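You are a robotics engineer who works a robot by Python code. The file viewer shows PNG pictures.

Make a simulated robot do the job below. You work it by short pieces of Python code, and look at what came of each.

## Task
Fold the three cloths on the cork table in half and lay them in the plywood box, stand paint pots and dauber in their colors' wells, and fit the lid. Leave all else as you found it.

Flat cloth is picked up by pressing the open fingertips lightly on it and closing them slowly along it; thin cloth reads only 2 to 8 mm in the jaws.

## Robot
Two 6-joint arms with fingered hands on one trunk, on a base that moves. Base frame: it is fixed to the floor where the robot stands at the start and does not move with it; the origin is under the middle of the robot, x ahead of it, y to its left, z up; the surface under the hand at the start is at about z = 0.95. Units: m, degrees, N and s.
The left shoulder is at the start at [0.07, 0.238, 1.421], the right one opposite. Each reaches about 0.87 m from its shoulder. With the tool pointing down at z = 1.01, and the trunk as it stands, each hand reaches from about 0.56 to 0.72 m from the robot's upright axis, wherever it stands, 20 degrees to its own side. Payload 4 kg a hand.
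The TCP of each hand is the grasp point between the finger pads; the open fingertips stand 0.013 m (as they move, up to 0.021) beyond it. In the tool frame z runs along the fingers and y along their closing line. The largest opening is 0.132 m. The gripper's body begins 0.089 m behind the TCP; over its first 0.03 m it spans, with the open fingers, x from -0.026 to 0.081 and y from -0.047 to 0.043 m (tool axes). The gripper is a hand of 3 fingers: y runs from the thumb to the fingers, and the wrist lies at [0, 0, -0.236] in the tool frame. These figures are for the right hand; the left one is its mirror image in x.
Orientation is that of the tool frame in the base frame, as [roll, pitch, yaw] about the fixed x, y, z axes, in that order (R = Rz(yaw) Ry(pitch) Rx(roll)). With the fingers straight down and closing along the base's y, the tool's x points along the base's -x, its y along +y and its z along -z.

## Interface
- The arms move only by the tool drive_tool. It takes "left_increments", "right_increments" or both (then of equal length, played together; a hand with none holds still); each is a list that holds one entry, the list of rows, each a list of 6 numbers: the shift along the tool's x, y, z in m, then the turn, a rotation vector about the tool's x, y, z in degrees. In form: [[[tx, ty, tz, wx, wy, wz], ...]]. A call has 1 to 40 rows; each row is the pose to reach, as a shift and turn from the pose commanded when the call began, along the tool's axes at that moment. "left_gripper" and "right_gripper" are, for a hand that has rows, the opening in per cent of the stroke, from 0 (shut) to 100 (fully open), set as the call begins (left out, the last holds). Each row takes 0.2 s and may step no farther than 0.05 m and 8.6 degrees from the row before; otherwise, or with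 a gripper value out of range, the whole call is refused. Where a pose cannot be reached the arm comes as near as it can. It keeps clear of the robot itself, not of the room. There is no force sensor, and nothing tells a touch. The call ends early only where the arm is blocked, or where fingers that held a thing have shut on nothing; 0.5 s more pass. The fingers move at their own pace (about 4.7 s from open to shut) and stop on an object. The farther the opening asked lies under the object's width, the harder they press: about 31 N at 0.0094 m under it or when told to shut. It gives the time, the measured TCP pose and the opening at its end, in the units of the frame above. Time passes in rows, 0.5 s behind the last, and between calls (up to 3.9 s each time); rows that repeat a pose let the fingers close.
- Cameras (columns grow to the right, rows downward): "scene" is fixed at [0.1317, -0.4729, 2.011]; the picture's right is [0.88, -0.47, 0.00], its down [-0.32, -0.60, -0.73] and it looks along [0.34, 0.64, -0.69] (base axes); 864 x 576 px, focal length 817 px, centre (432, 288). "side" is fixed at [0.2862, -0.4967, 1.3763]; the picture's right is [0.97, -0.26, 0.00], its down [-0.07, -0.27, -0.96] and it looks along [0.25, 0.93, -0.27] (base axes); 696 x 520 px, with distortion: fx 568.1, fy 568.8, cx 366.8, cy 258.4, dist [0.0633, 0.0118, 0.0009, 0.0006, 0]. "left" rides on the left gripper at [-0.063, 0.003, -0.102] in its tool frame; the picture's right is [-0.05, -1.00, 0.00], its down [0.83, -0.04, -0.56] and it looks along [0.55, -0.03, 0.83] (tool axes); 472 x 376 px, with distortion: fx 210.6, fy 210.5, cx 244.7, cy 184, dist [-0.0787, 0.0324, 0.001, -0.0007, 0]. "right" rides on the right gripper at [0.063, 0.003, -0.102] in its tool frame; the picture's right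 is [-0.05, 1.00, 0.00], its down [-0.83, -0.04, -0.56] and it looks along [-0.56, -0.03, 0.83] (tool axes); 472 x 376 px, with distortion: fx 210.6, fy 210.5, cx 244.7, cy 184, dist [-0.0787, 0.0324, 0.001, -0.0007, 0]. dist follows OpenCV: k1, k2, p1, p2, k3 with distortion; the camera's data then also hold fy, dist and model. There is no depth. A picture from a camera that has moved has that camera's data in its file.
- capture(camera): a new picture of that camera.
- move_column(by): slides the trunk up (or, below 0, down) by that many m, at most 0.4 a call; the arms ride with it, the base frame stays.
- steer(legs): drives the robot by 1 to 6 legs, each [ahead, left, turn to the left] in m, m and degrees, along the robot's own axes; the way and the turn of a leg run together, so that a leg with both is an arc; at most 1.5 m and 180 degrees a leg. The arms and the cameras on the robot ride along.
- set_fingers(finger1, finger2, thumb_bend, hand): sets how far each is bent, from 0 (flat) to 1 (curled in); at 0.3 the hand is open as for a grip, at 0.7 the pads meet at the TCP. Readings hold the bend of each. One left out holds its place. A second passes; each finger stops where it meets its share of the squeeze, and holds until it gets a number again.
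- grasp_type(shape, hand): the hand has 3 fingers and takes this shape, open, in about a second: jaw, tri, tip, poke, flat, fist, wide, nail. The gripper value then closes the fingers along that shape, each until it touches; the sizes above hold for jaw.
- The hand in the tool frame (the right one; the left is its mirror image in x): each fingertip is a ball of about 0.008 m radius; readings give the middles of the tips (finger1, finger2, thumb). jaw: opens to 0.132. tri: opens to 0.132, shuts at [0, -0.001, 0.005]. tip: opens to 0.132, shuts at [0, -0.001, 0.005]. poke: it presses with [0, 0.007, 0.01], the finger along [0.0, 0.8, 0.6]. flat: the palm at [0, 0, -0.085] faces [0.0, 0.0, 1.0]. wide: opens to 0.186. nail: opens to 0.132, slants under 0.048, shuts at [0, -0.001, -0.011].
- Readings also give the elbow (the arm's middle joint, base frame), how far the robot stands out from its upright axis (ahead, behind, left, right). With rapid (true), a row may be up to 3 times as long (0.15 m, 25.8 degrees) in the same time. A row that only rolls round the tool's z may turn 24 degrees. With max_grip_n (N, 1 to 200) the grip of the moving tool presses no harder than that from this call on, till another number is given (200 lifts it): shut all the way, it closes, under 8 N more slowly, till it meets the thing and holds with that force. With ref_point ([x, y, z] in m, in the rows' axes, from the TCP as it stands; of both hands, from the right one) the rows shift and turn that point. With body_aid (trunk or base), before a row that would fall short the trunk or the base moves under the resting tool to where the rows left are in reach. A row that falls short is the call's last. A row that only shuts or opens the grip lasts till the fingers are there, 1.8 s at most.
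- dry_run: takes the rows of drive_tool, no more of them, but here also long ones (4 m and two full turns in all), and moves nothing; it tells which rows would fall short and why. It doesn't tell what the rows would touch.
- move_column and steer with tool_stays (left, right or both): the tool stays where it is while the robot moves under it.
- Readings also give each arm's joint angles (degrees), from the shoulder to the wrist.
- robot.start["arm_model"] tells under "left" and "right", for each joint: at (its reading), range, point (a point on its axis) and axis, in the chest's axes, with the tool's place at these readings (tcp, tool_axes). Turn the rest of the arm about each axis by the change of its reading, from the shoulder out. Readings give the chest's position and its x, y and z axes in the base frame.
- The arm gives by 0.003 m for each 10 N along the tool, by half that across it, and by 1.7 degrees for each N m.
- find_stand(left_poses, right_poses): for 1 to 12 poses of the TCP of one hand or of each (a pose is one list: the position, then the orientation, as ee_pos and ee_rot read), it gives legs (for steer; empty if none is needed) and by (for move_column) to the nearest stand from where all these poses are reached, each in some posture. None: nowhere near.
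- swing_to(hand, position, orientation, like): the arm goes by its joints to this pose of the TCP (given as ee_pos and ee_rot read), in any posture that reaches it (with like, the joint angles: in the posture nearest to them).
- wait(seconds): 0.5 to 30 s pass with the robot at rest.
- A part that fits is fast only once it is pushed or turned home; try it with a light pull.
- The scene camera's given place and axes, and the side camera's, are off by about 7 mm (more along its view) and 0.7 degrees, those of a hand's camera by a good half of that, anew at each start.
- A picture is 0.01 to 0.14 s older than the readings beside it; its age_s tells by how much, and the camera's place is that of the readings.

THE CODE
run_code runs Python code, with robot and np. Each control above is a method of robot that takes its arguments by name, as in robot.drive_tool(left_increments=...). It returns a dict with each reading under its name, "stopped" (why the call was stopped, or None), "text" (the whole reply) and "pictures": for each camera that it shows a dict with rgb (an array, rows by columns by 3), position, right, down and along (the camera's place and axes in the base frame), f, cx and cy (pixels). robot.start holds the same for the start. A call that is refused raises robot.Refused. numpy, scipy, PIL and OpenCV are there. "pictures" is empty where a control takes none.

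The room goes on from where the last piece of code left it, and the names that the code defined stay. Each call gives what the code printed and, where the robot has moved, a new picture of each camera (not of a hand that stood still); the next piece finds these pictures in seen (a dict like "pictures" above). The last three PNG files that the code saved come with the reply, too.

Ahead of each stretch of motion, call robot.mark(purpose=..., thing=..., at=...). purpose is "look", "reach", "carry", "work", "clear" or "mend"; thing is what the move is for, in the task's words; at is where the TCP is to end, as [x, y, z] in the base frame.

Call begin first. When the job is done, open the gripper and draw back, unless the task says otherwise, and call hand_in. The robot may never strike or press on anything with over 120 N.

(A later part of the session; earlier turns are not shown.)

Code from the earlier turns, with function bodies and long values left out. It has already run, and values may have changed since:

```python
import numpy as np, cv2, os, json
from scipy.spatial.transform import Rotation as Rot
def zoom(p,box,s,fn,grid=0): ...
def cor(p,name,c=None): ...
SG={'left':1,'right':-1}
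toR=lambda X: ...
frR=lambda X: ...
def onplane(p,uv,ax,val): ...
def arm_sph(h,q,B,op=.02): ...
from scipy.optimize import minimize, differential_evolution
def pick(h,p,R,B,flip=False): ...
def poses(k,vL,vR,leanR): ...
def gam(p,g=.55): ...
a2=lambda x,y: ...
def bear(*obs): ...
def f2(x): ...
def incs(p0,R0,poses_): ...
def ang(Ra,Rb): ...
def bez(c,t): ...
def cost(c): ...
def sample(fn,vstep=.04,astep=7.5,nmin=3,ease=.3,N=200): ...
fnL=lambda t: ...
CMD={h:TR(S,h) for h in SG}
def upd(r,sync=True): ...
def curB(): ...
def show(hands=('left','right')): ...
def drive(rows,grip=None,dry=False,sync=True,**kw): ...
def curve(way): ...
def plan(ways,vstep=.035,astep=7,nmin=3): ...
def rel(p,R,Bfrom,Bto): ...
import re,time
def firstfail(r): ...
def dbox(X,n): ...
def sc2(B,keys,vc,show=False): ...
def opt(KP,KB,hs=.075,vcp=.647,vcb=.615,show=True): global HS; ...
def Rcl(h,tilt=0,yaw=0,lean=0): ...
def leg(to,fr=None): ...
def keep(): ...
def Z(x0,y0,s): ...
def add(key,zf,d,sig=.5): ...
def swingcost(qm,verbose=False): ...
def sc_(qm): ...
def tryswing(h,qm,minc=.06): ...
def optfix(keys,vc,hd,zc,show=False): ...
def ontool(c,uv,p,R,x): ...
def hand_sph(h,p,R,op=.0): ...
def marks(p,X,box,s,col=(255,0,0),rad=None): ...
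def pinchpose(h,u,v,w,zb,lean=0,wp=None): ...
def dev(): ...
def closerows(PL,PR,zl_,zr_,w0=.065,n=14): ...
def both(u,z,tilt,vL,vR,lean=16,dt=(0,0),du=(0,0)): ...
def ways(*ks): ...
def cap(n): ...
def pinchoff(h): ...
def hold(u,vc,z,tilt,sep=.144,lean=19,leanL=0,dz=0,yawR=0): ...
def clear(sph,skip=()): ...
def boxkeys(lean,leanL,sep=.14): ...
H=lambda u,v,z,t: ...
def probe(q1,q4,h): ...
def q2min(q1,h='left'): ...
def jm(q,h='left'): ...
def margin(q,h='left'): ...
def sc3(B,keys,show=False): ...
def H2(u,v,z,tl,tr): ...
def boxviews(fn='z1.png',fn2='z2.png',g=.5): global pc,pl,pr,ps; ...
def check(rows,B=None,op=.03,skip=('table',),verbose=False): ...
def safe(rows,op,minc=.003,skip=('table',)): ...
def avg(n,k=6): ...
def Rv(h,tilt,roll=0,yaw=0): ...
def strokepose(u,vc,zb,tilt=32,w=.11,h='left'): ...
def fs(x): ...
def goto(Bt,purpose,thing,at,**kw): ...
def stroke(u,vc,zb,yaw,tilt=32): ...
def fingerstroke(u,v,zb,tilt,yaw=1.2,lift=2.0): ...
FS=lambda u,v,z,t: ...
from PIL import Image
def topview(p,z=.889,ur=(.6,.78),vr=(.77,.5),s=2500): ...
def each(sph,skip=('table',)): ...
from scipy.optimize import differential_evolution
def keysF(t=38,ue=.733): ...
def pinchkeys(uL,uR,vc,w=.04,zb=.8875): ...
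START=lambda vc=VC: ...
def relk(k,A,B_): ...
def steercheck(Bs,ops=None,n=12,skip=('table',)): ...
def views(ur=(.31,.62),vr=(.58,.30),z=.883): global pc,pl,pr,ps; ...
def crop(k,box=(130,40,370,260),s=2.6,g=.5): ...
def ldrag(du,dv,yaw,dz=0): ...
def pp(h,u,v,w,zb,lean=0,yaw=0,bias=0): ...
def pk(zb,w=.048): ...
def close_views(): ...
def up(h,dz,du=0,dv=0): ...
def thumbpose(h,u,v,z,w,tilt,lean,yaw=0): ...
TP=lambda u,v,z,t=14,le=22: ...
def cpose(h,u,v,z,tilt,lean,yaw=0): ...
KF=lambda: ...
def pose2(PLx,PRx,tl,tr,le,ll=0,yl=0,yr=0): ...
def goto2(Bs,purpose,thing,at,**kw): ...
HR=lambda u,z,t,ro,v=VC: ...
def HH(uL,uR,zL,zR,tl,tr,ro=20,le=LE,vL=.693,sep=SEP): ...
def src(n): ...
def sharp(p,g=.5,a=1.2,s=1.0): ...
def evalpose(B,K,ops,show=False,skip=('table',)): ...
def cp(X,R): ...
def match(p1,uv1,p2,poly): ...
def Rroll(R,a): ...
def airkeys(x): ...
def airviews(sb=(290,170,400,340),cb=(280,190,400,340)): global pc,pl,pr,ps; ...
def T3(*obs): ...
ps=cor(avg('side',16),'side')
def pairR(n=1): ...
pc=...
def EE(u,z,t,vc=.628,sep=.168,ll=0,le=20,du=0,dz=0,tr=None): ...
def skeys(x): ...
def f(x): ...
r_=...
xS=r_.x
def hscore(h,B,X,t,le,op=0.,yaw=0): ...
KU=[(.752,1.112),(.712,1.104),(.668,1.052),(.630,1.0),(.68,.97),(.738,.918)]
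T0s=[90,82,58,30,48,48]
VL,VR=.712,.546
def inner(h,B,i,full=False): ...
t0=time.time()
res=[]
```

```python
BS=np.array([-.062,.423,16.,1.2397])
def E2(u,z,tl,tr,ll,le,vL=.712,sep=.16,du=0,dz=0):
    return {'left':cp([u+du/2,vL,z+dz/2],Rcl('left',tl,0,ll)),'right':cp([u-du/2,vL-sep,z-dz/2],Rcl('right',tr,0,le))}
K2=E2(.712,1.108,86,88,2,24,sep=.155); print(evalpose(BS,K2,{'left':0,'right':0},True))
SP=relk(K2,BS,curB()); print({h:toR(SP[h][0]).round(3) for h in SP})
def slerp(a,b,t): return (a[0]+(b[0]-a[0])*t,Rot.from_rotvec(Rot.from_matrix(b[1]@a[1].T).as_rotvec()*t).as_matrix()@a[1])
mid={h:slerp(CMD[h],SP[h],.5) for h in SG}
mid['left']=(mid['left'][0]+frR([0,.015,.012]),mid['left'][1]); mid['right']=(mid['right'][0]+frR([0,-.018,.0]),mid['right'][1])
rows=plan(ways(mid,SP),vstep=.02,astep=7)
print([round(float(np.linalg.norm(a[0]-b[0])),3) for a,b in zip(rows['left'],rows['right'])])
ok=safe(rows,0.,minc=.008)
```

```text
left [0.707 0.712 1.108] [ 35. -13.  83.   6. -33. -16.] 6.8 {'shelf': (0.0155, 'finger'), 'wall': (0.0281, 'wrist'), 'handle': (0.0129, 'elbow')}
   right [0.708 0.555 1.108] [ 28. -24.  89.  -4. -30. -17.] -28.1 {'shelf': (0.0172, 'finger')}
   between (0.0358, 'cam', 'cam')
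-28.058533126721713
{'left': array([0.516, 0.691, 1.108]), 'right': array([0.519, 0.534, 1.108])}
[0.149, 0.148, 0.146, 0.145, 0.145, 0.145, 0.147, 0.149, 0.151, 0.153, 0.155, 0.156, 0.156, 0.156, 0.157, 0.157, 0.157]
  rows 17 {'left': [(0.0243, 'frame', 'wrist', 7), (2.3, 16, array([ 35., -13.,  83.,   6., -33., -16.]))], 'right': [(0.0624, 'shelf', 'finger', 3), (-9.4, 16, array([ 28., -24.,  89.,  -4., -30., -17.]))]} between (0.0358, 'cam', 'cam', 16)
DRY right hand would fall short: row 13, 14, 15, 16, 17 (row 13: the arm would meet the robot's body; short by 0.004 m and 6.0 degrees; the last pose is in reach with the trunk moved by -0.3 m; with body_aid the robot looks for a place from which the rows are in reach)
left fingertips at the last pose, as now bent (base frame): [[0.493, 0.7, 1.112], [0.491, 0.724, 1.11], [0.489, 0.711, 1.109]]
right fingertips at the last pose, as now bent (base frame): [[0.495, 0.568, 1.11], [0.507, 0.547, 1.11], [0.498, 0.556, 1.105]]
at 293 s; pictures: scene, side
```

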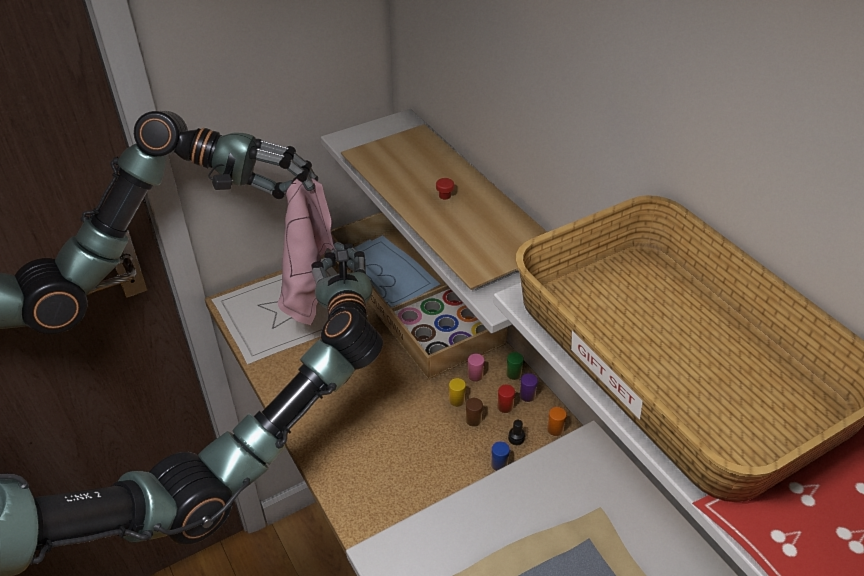

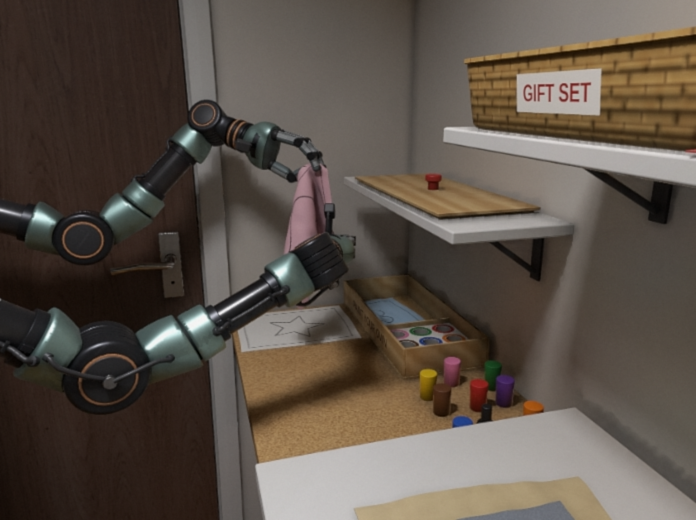

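```python
K2=E2(.712,1.108,86,88,2,39,sep=.158); print(evalpose(BS,K2,{'left':0,'right':0},True))
SP=relk(K2,BS,curB())
mid={h:slerp(CMD[h],SP[h],.5) for h in SG}
mid['left']=(mid['left'][0]+frR([0,.015,.012]),mid['left'][1]); mid['right']=(mid['right'][0]+frR([0,-.018,.0]),mid['right'][1])
rows=plan(ways(mid,SP),vstep=.02,astep=7)
if safe(rows,0.,minc=.008):
    robot.mark(purpose='mend',thing='pink cloth',at=[float(v) for v in SP['left'][0]])
    drive(rows); show(); airviews((270,180,400,350),(260,180,400,350))
```

```text
left [0.707 0.712 1.108] [ 35. -13.  83.   6. -33. -16.] 6.8 {'shelf': (0.0155, 'finger'), 'wall': (0.0281, 'wrist'), 'handle': (0.0129, 'elbow')}
   right [0.708 0.551 1.108] [ 31. -13.  88.  30. -39. -35.] 7.0 {'shelf': (0.0173, 'finger')}
   between (0.071, 'cam', 'cam')
5.16
  rows 16 {'left': [(0.0242, 'frame', 'wrist', 7), (2.3, 15, array([ 35., -13.,  83.,   6., -33., -16.]))], 'right': [(0.0617, 'shelf', 'finger', 3), (2.3, 15, array([ 31., -13.,  88.,  30., -39., -35.]))]} between (0.071, 'cam', 'cam', 15)
t 300.4 stopped None base [-0.2529, 0.3827, 17.0] chest [-0.2475  0.3828 16.9544  1.2397]
  left room [0.5159 0.6881 1.1089] z-axis [ 0.997  0.045 -0.065] y-axis [0.064 0.01  0.998] open 0.0 q [ 35.5 -13.4  82.4   6.2 -33.1 -15.9] tips [[-0.0127, 0.0048, 0.0064], [0.0121, 0.0002, 0.007], [0.0002, 0.0014, 0.001]]
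  right room [0.5197 0.5352 1.1061] z-axis [ 0.767  0.64  -0.03 ] y-axis [0.038 0.    0.999] open 0.0 q [ 31.5 -13.6  86.9  28.9 -38.1 -34.7] tips [[0.012, 0.0054, 0.0065], [-0.0118, 0.005, 0.007], [0.0004, 0.0007, 0.0024]]
at 302 s; pictures: scene, right, left, side, z1.png, z2.png, z3.png
```

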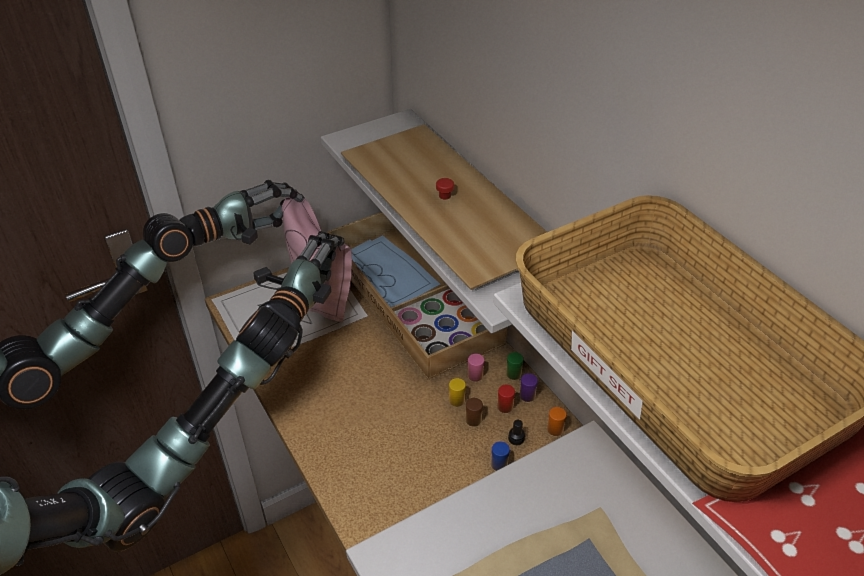

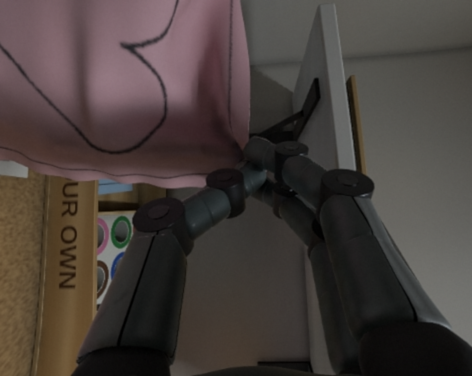

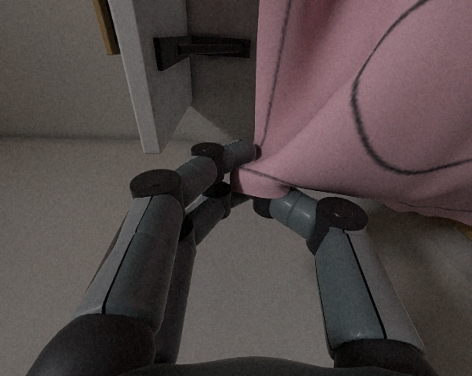

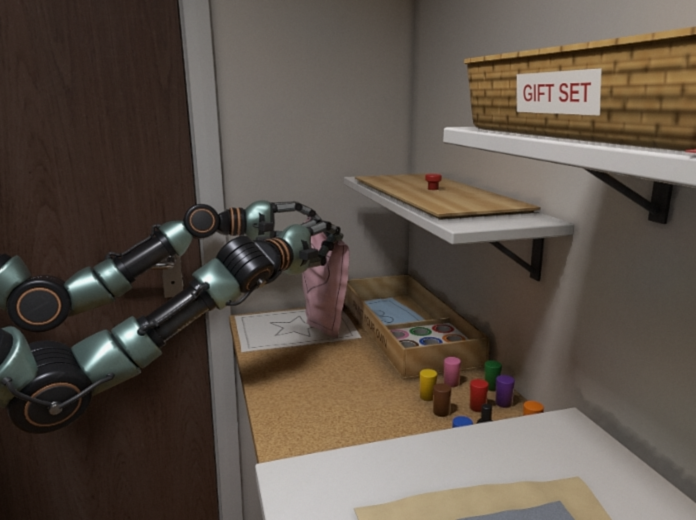

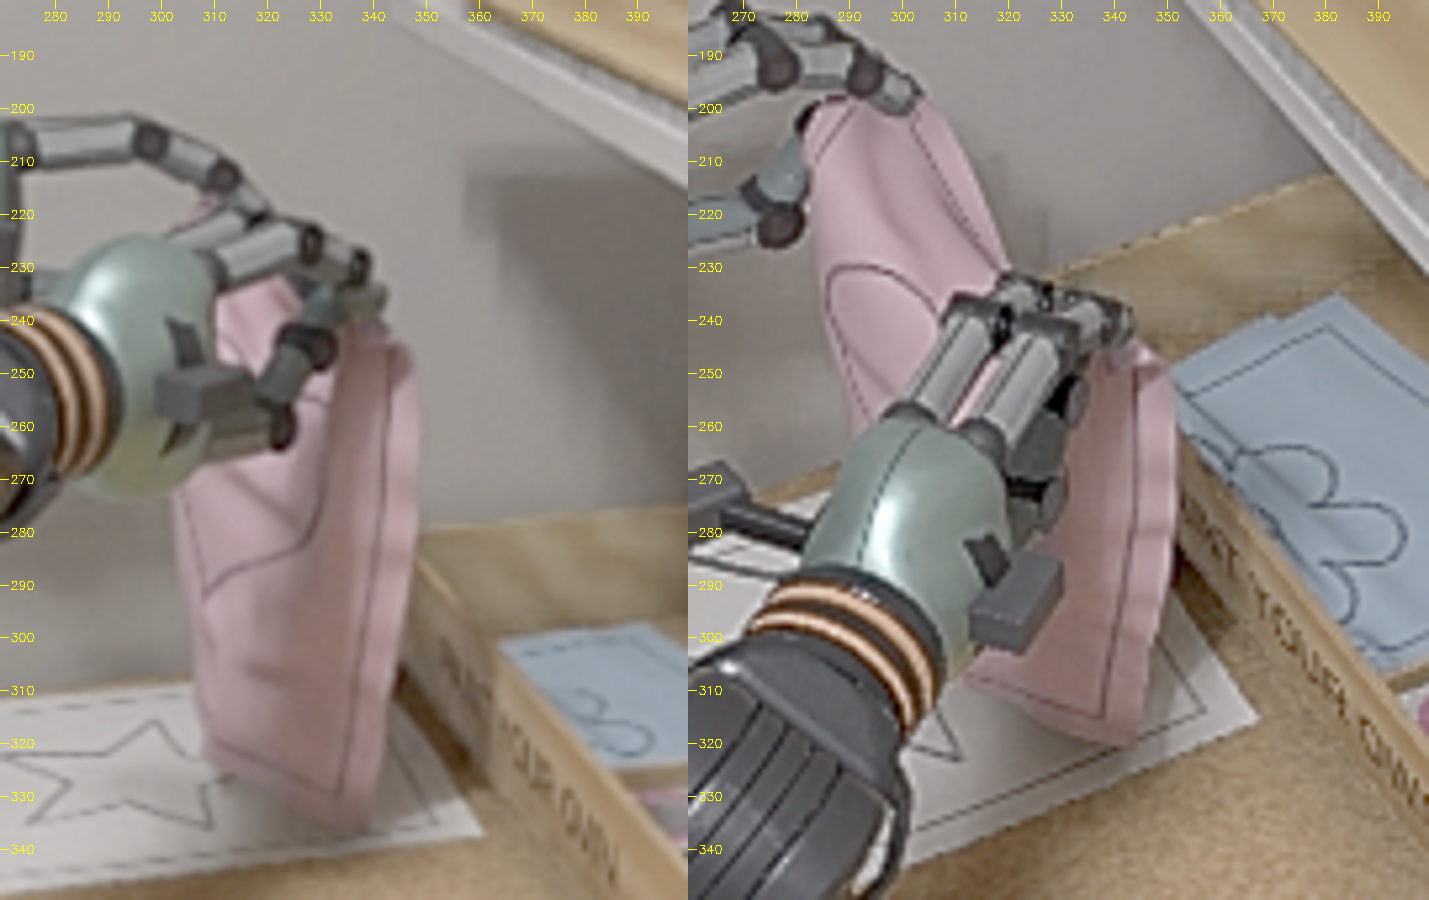

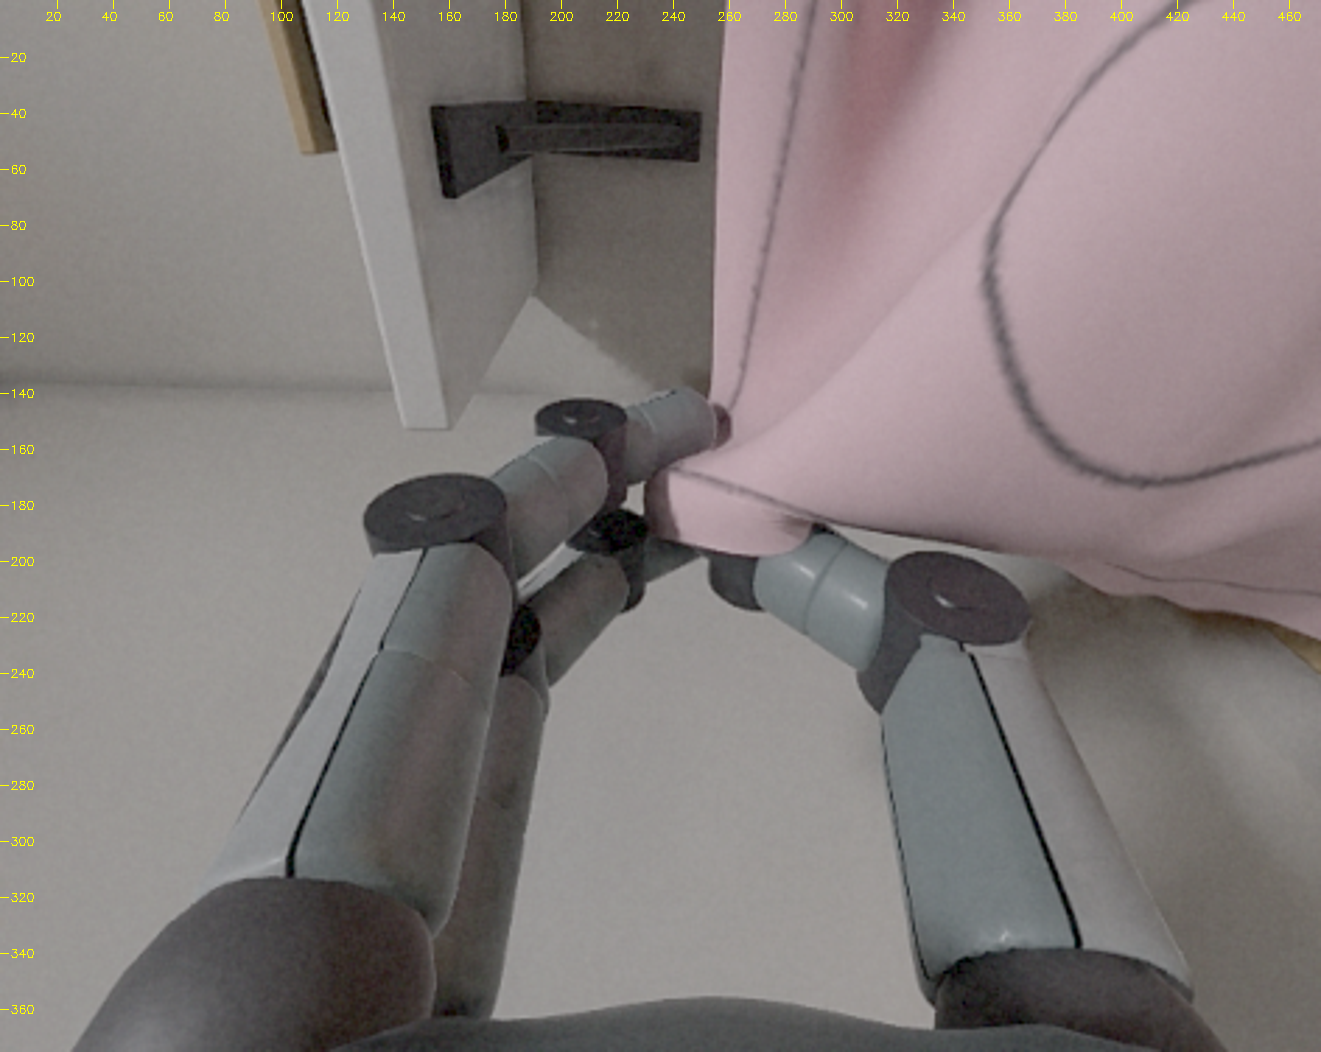

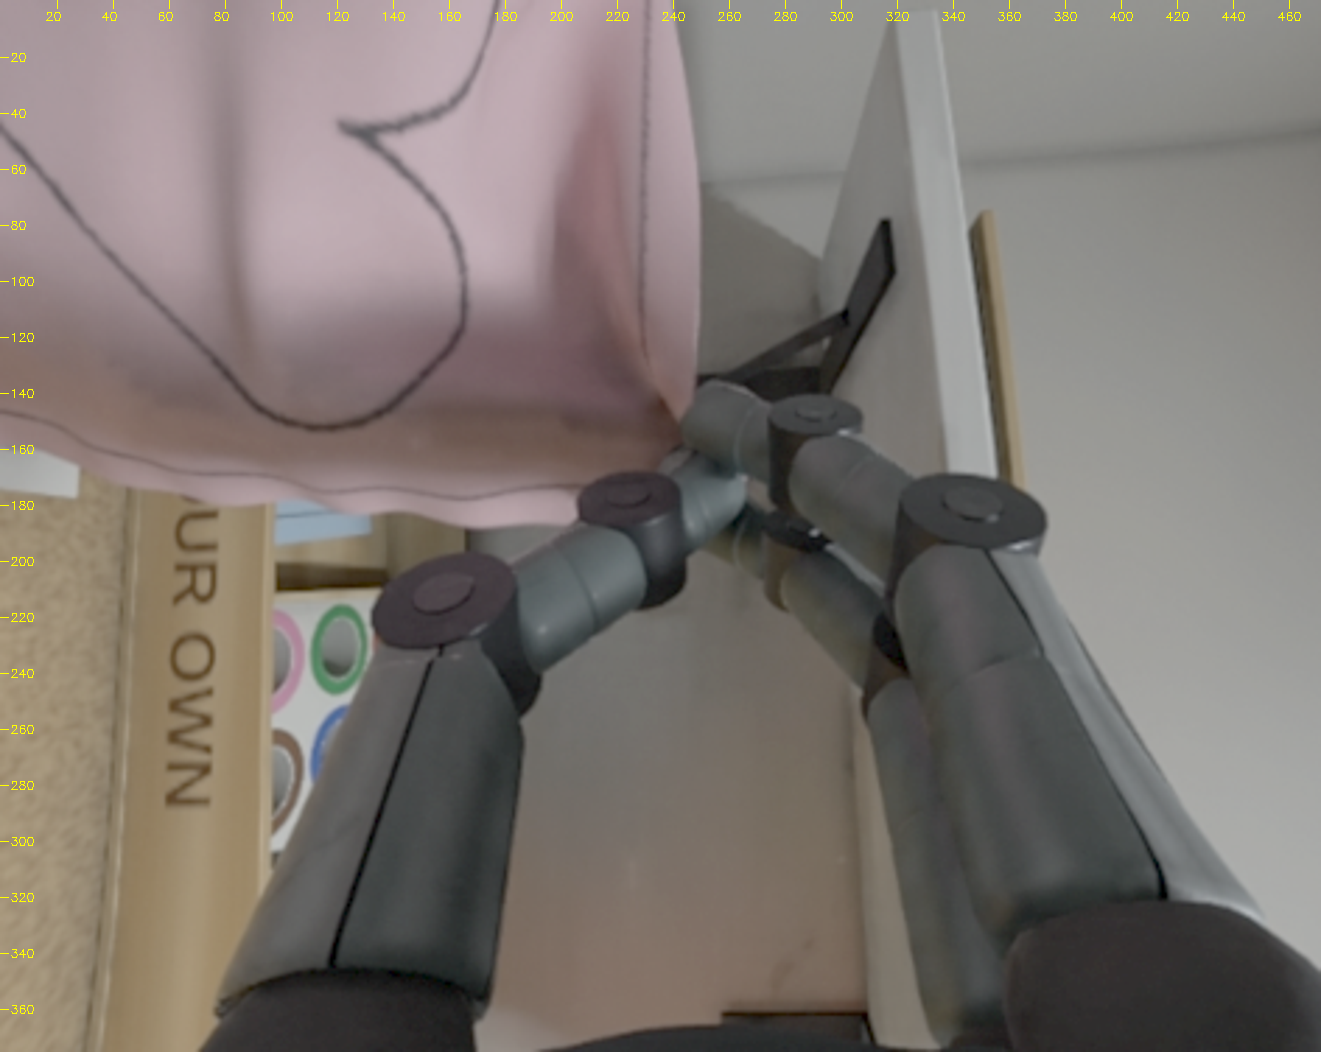

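```python
print('bottom right',T3((ps,(337,336.5)),(pc,(343,320))))
for h in SG: CMD[h]=SP[h]
e={'left':(SP['left'][0]+frR([0,-.005,.002]),SP['left'][1]),'right':(SP['right'][0]+frR([0,.005,.002]),SP['right'][1])}
rows={h:[slerp(SP[h],e[h],t) for t in(.5,1)] for h in SG}
if safe(rows,0.,minc=.008):
    robot.mark(purpose='mend',thing='pink cloth',at=[float(v) for v in e['left'][0]])
    drive(rows,sync=False); dev()
    if steercheck([BS])>.004:
        goto(BS,'mend','pink cloth',rel(*e['left'],curB(),BS)[0]); show(); boxviews()
```

```text
bottom right (array([0.5348, 0.5639, 0.8869]), np.float64(0.5))
  rows 2 {'left': [(0.0457, 'frame', 'wrist', 0), (1.3, 1, array([ 35., -14.,  83.,   5., -34., -16.]))], 'right': [(0.0784, 'shelf', 'tip', 1), (1.9, 1, array([ 31., -14.,  87.,  29., -39., -35.]))]} between (0.0611, 'cam', 'cam', 1)
   left meas-cmd mm [-0.  -0.1  1.6] deg [-0.3 -0.4 -0. ] tips [[0.5229, 0.6732, 1.1163], [0.5219, 0.6979, 1.1116], [0.5166, 0.6858, 1.1132]]
   right meas-cmd mm [ 0.1  1.8 -1.8] deg [-0.1 -0.  -0.2] tips [[0.5166, 0.5501, 1.1139], [0.5324, 0.5321, 1.1129], [0.5209, 0.5386, 1.1089]]
  steer {'left': (0.0092, 'shelf', 'finger', np.float64(0.64)), 'right': (0.0146, 'shelf', 'finger', np.float64(0.64))}
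leg [0.18987895438793836, -0.01335698450118126, -0.9363311359548625]
t 308.8 stopped None base [-0.0653, 0.4229, 16.1] chest [-0.0609  0.4237 16.0753  1.2397]
  left room [0.7085 0.7077 1.1119] z-axis [ 0.997  0.036 -0.063] y-axis [0.063 0.006 0.998] open 0.0 q [ 35.5 -14.   82.7   4.7 -33.2 -15.4] tips [[-0.0127, 0.0048, 0.0064], [0.0121, 0.0002, 0.007], [0.0002, 0.0014, 0.001]]
  right room [0.7098 0.5591 1.1088] z-axis [ 0.778  0.628 -0.028] y-axis [0.035 0.001 0.999] open 0.0 q [ 31.8 -13.9  86.9  28.5 -38.1 -34.8] tips [[0.0119, 0.0042, 0.0067], [-0.0118, 0.005, 0.007], [0.0004, 0.0007, 0.0024]]
at 309 s; pictures: scene, right, left, side, z1.png, z2.png
```

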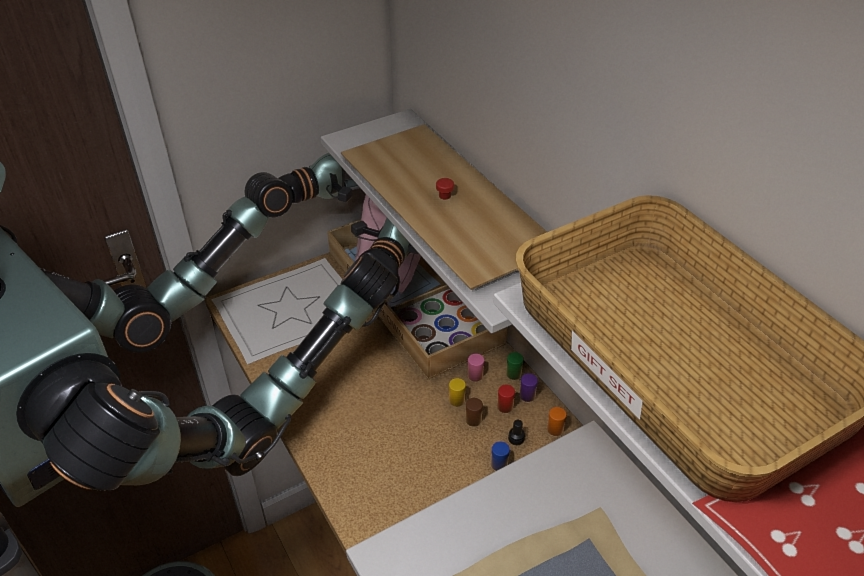

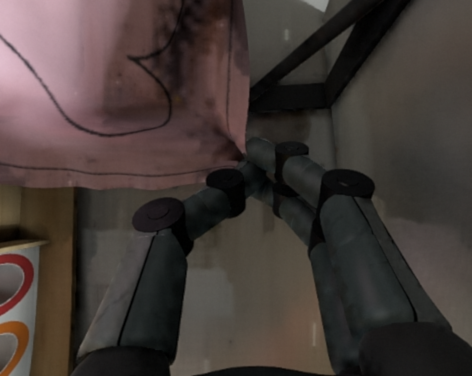

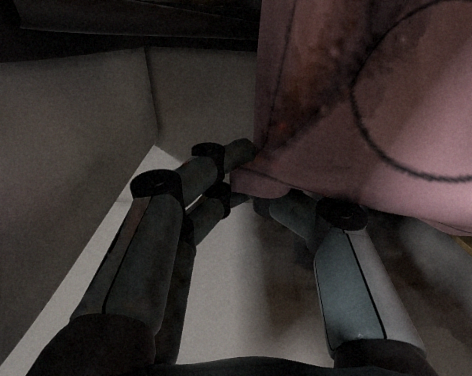

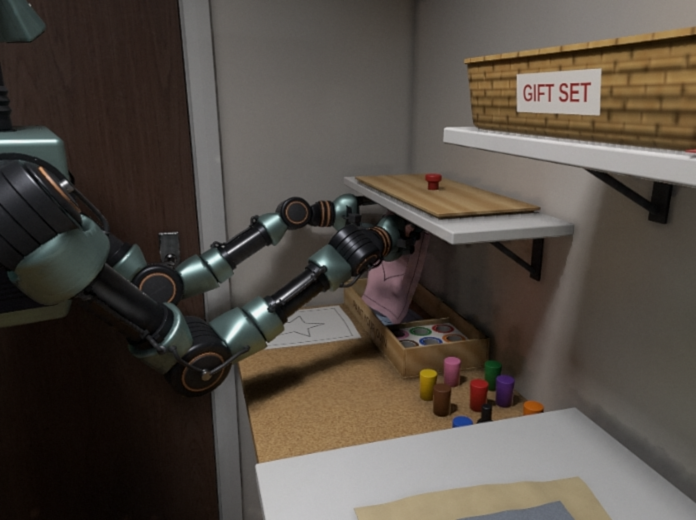

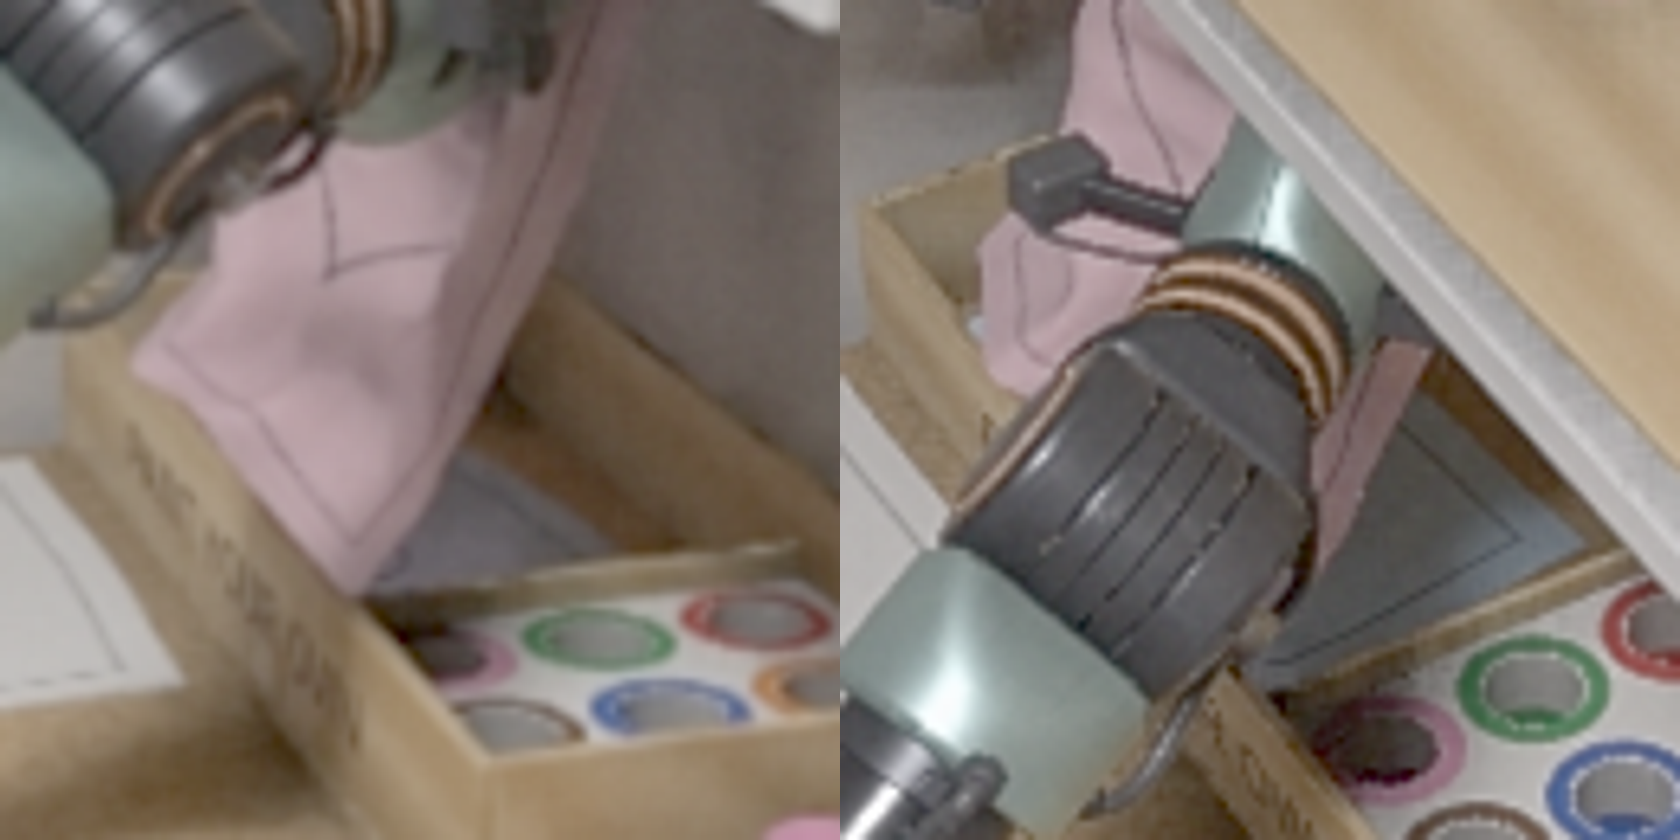

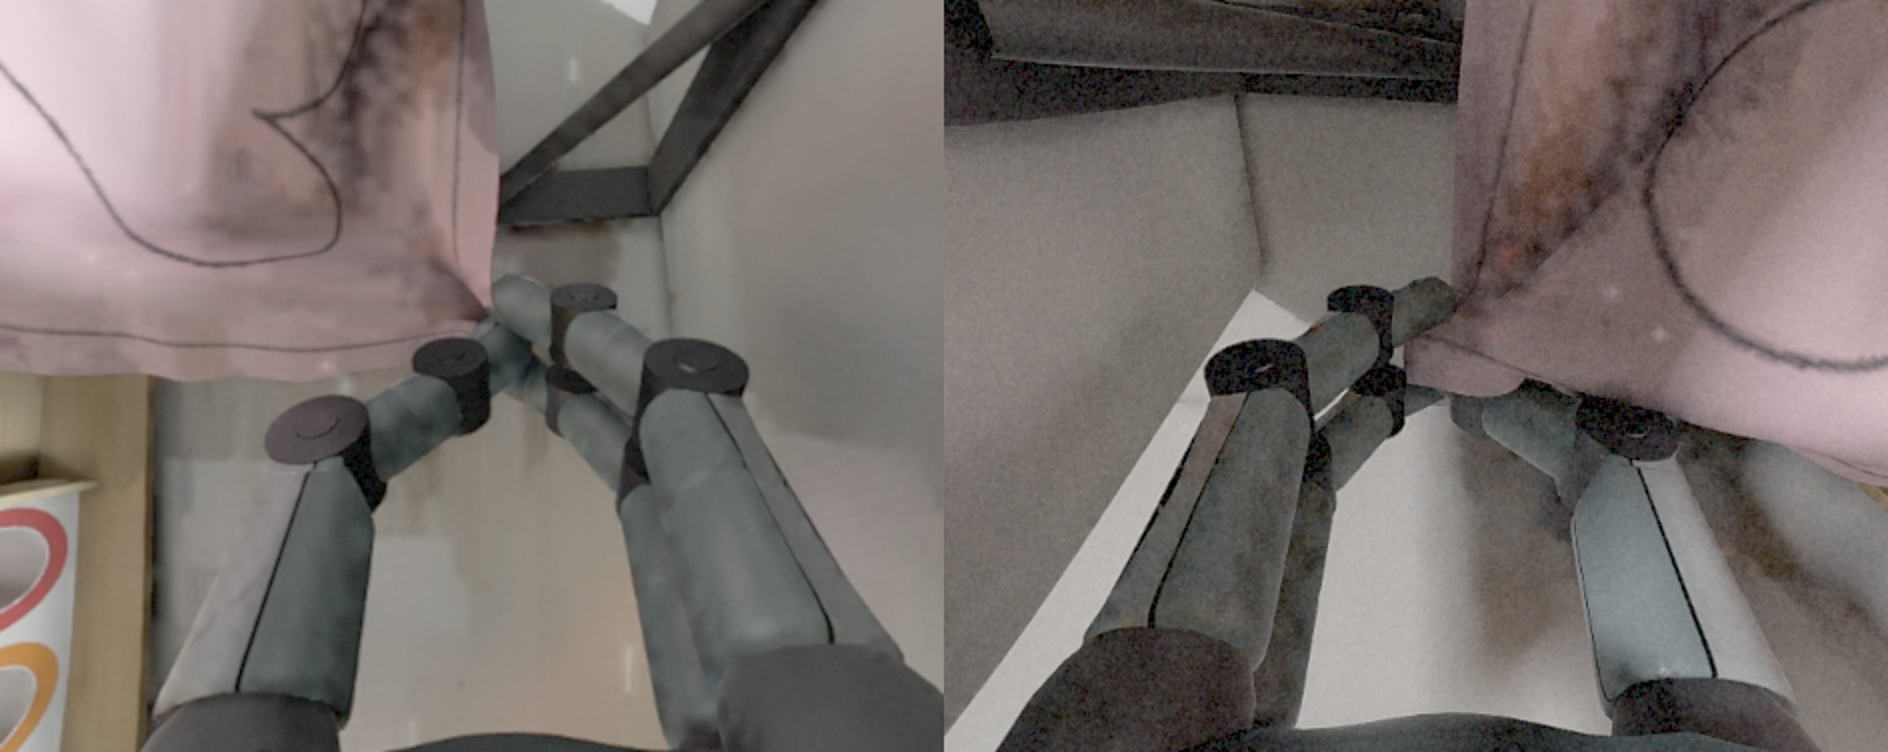

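```python
def E2(u,z,tl,tr,ll,le,vL=.709,sep=.148,du=0,dz=0):
    return {'left':cp([u+du/2,vL,z+dz/2],Rcl('left',tl,0,ll)),'right':cp([u-du/2,vL-sep,z-dz/2],Rcl('right',tr,0,le))}
K1=E2(.747,1.110,88,90,2,37,du=.008,dz=.002)
rows=plan(ways(K1),vstep=.012,astep=4,nmin=5)
if safe(rows,0.,minc=.005):
    robot.mark(purpose='mend',thing='pink cloth',at=[float(v) for v in K1['left'][0]])
    drive(rows,sync=False); dev(); boxviews()
```

```text
rows 6 {'left': [(0.0045, 'handle', 'elbow', 5), (1.6, 0, array([ 36., -14.,  82.,   5., -33., -15.]))], 'right': [(0.0167, 'shelf', 'finger', 0), (1.7, 0, array([ 32., -14.,  86.,  29., -38., -35.]))]} between (0.0588, 'cam', 'cam', 0)
TOO CLOSE 0.0045
at 313 s; pictures: scene, side
```

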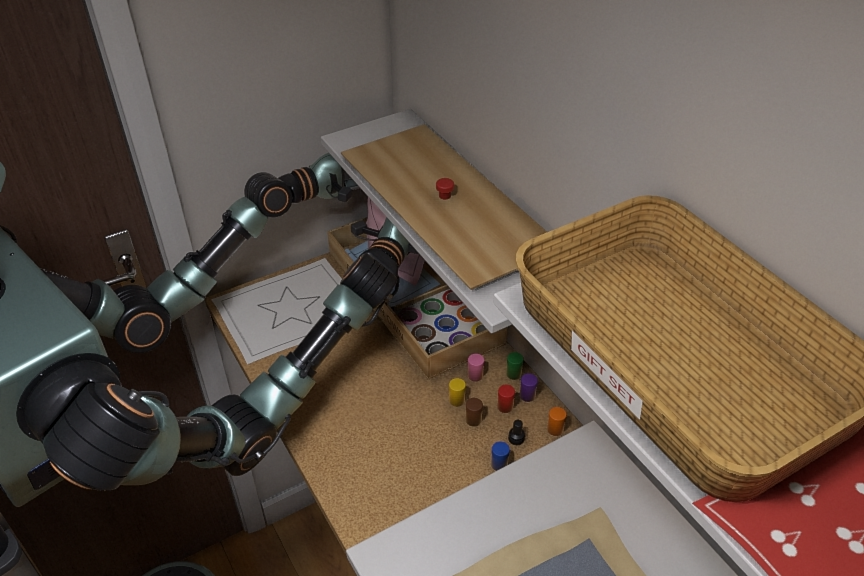

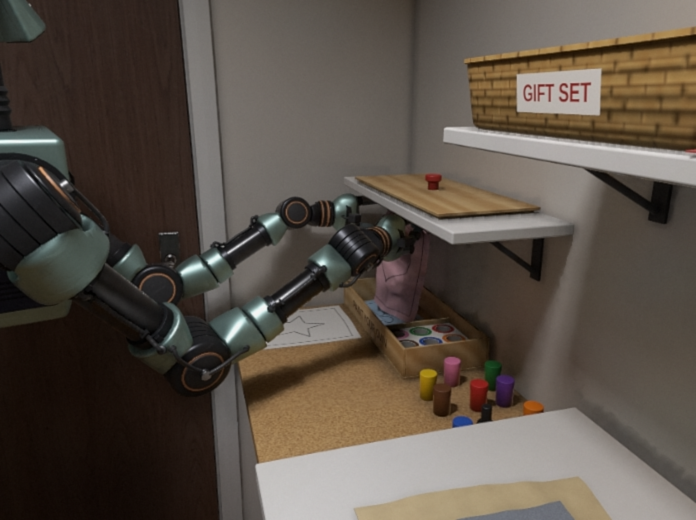

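```python
K1=E2(.747,1.111,89,90,4.5,37,du=.008,dz=.002)
rows=plan(ways(K1),vstep=.012,astep=4,nmin=5)
def tailviews():
    global ps,pc
    ps=cor(avg('side',10),'side'); pc=cor(avg('scene',10),'scene')
    zoom(sharp(ps,.5,.9),(350,255,445,335),11,'z1.png',5); zoom(sharp(pc,.5,.9),(335,200,445,315),8,'z2.png',10)
if safe(rows,0.,minc=.005):
    robot.mark(purpose='mend',thing='pink cloth',at=[float(v) for v in K1['left'][0]])
    drive(rows,sync=False); dev(); tailviews()
```

```text
rows 6 {'left': [(0.012, 'handle', 'elbow', 5), (1.5, 0, array([ 36., -14.,  82.,   4., -32., -15.]))], 'right': [(0.0167, 'shelf', 'finger', 0), (1.7, 0, array([ 32., -14.,  86.,  29., -38., -35.]))]} between (0.0553, 'cam', 'cam', 5)
   left meas-cmd mm [ 0.4 -0.9  0.2] deg [0. 0. 0.] tips [[0.7543, 0.6956, 1.117], [0.7528, 0.7204, 1.1124], [0.7478, 0.708, 1.1137]]
   right meas-cmd mm [ 1.1  1.6 -1.1] deg [0.1 0.1 0.1] tips [[0.7386, 0.5733, 1.1131], [0.7531, 0.5546, 1.1139], [0.7416, 0.5599, 1.1098]]
at 320 s; pictures: scene, right, left, side, z1.png, z2.png
```

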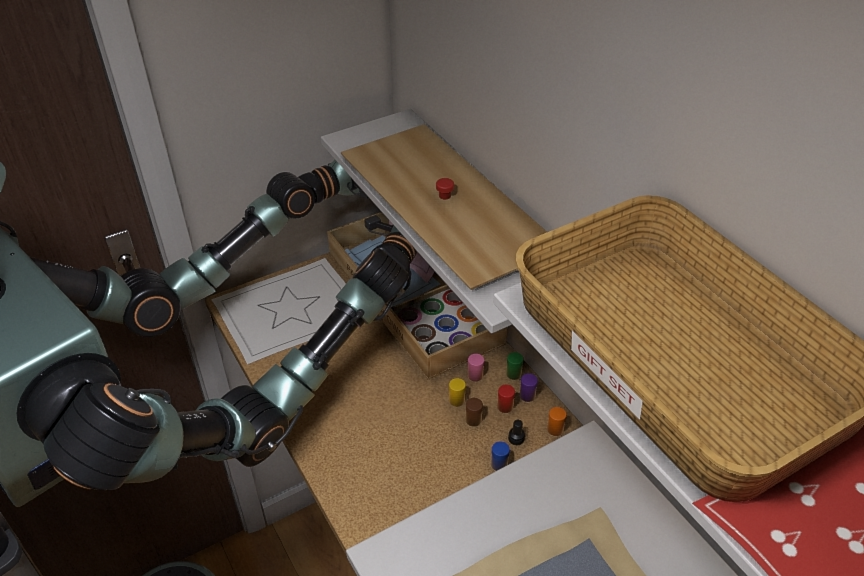

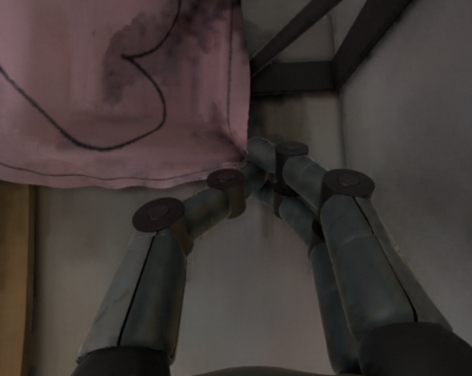

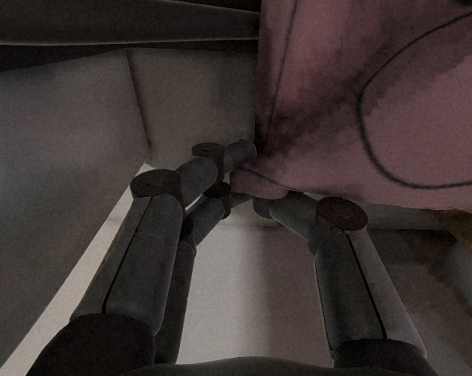

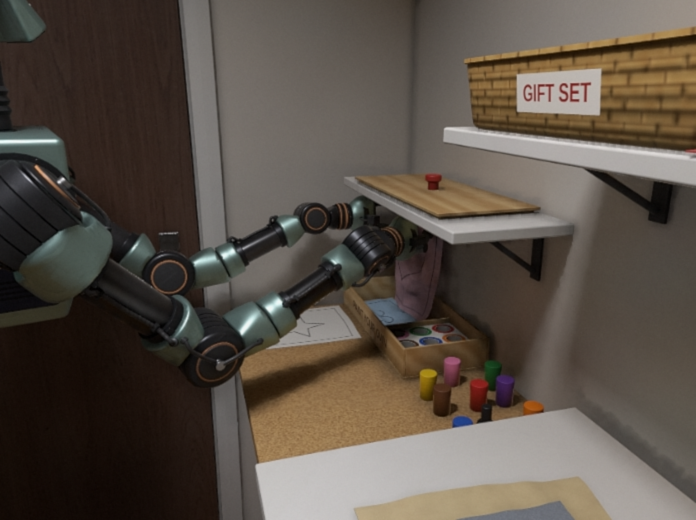

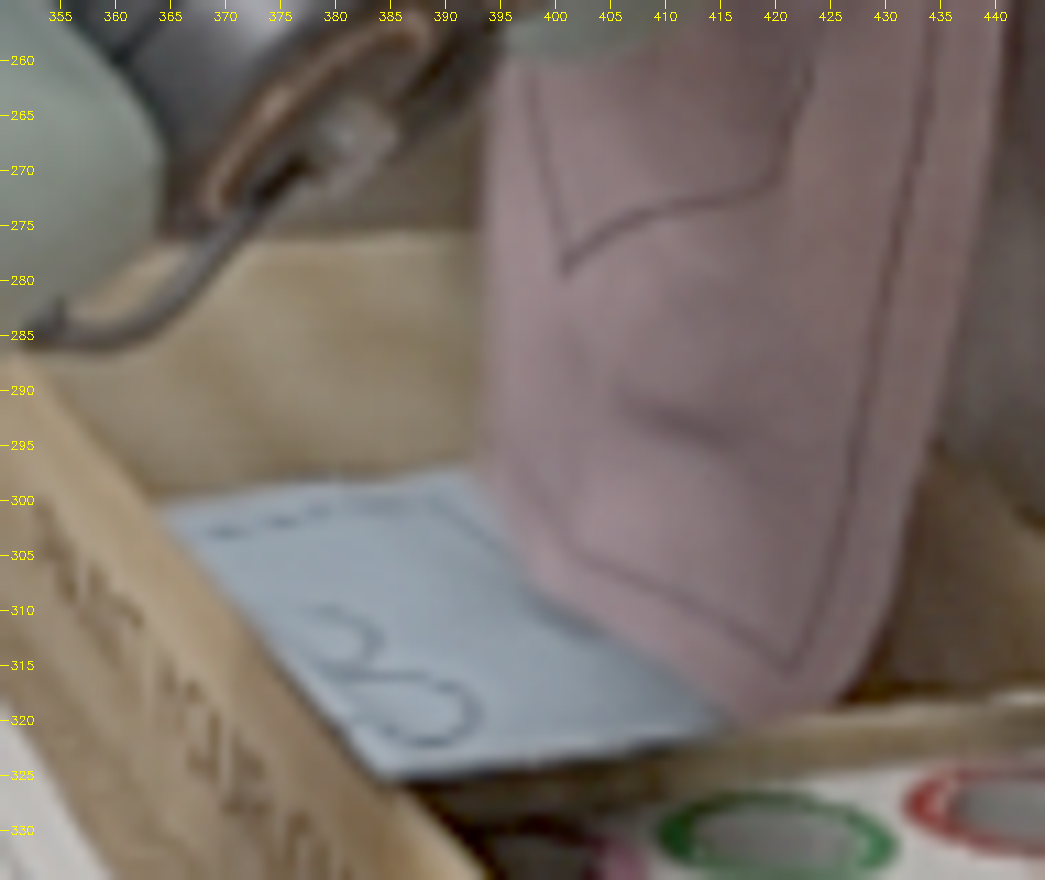

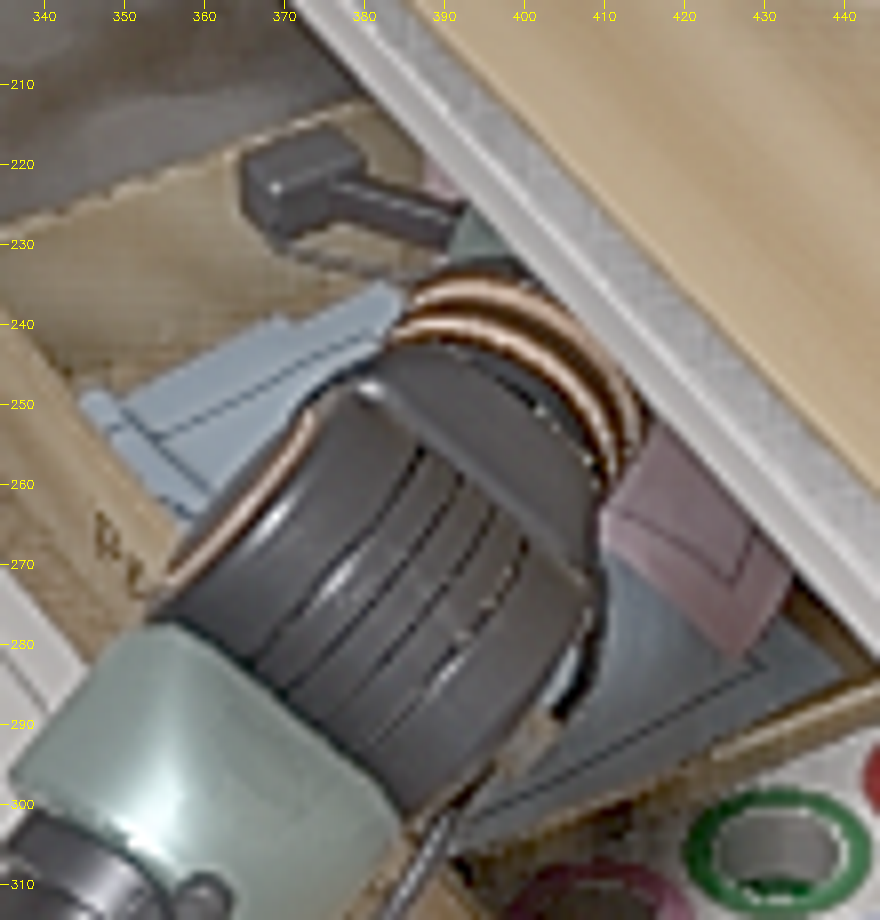

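```python
print('border corner',T3((ps,(421.5,315.3)),(pc,(426,272.5))))
for uv in[(427,282),(410,265)]: print(uv,[onplane(pc,np.array(uv,float),2,z).round(3) for z in(.893,.90)])
for uv in[(416,320),(405,313),(399,309),(393,298.5)]: print(uv,[onplane(ps,np.array(uv,float),2,z).round(3) for z in(.893,.90,.91)])
print('blue corners',[onplane(pc,np.array(uv,float),2,.892).round(3) for uv in[(383,235),(370,239),(440,283)]],onplane(ps,np.array([391,297.5]),2,.892).round(3))
pl=cor(avg('left',6),'left'); pr=cor(avg('right',6),'right')
Image.fromarray(np.hstack([gam(pr,.5)['rgb'],gam(pl,.45)['rgb']])).resize((1888,752),Image.BICUBIC).save('z1.png')
zoom(sharp(ps,.45,.9),(370,215,460,335),8,'z2.png',10)
```

```text
border corner (array([0.7334, 0.5835, 0.9039]), np.float64(0.1))
(427, 282) [array([0.727, 0.568, 0.893]), array([0.723, 0.562, 0.9  ])]
(410, 265) [array([0.723, 0.631, 0.893]), array([0.719, 0.624, 0.9  ])]
(416, 320) [array([0.721, 0.586, 0.893]), array([0.715, 0.57 , 0.9  ]), array([0.705, 0.548, 0.91 ])]
(405, 313) [array([0.713, 0.633, 0.893]), array([0.707, 0.616, 0.9  ]), array([0.697, 0.593, 0.91 ])]
(399, 309) [array([0.709, 0.66 , 0.893]), array([0.702, 0.644, 0.9  ]), array([0.693, 0.619, 0.91 ])]
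(393, 298.5) [array([0.719, 0.732, 0.893]), array([0.713, 0.714, 0.9  ]), array([0.703, 0.688, 0.91 ])]
blue corners [array([0.722, 0.746, 0.892]), array([0.691, 0.749, 0.892]), array([0.748, 0.553, 0.892])] [0.718 0.742 0.892]
at 324 s; pictures: z1.png, z2.png
```

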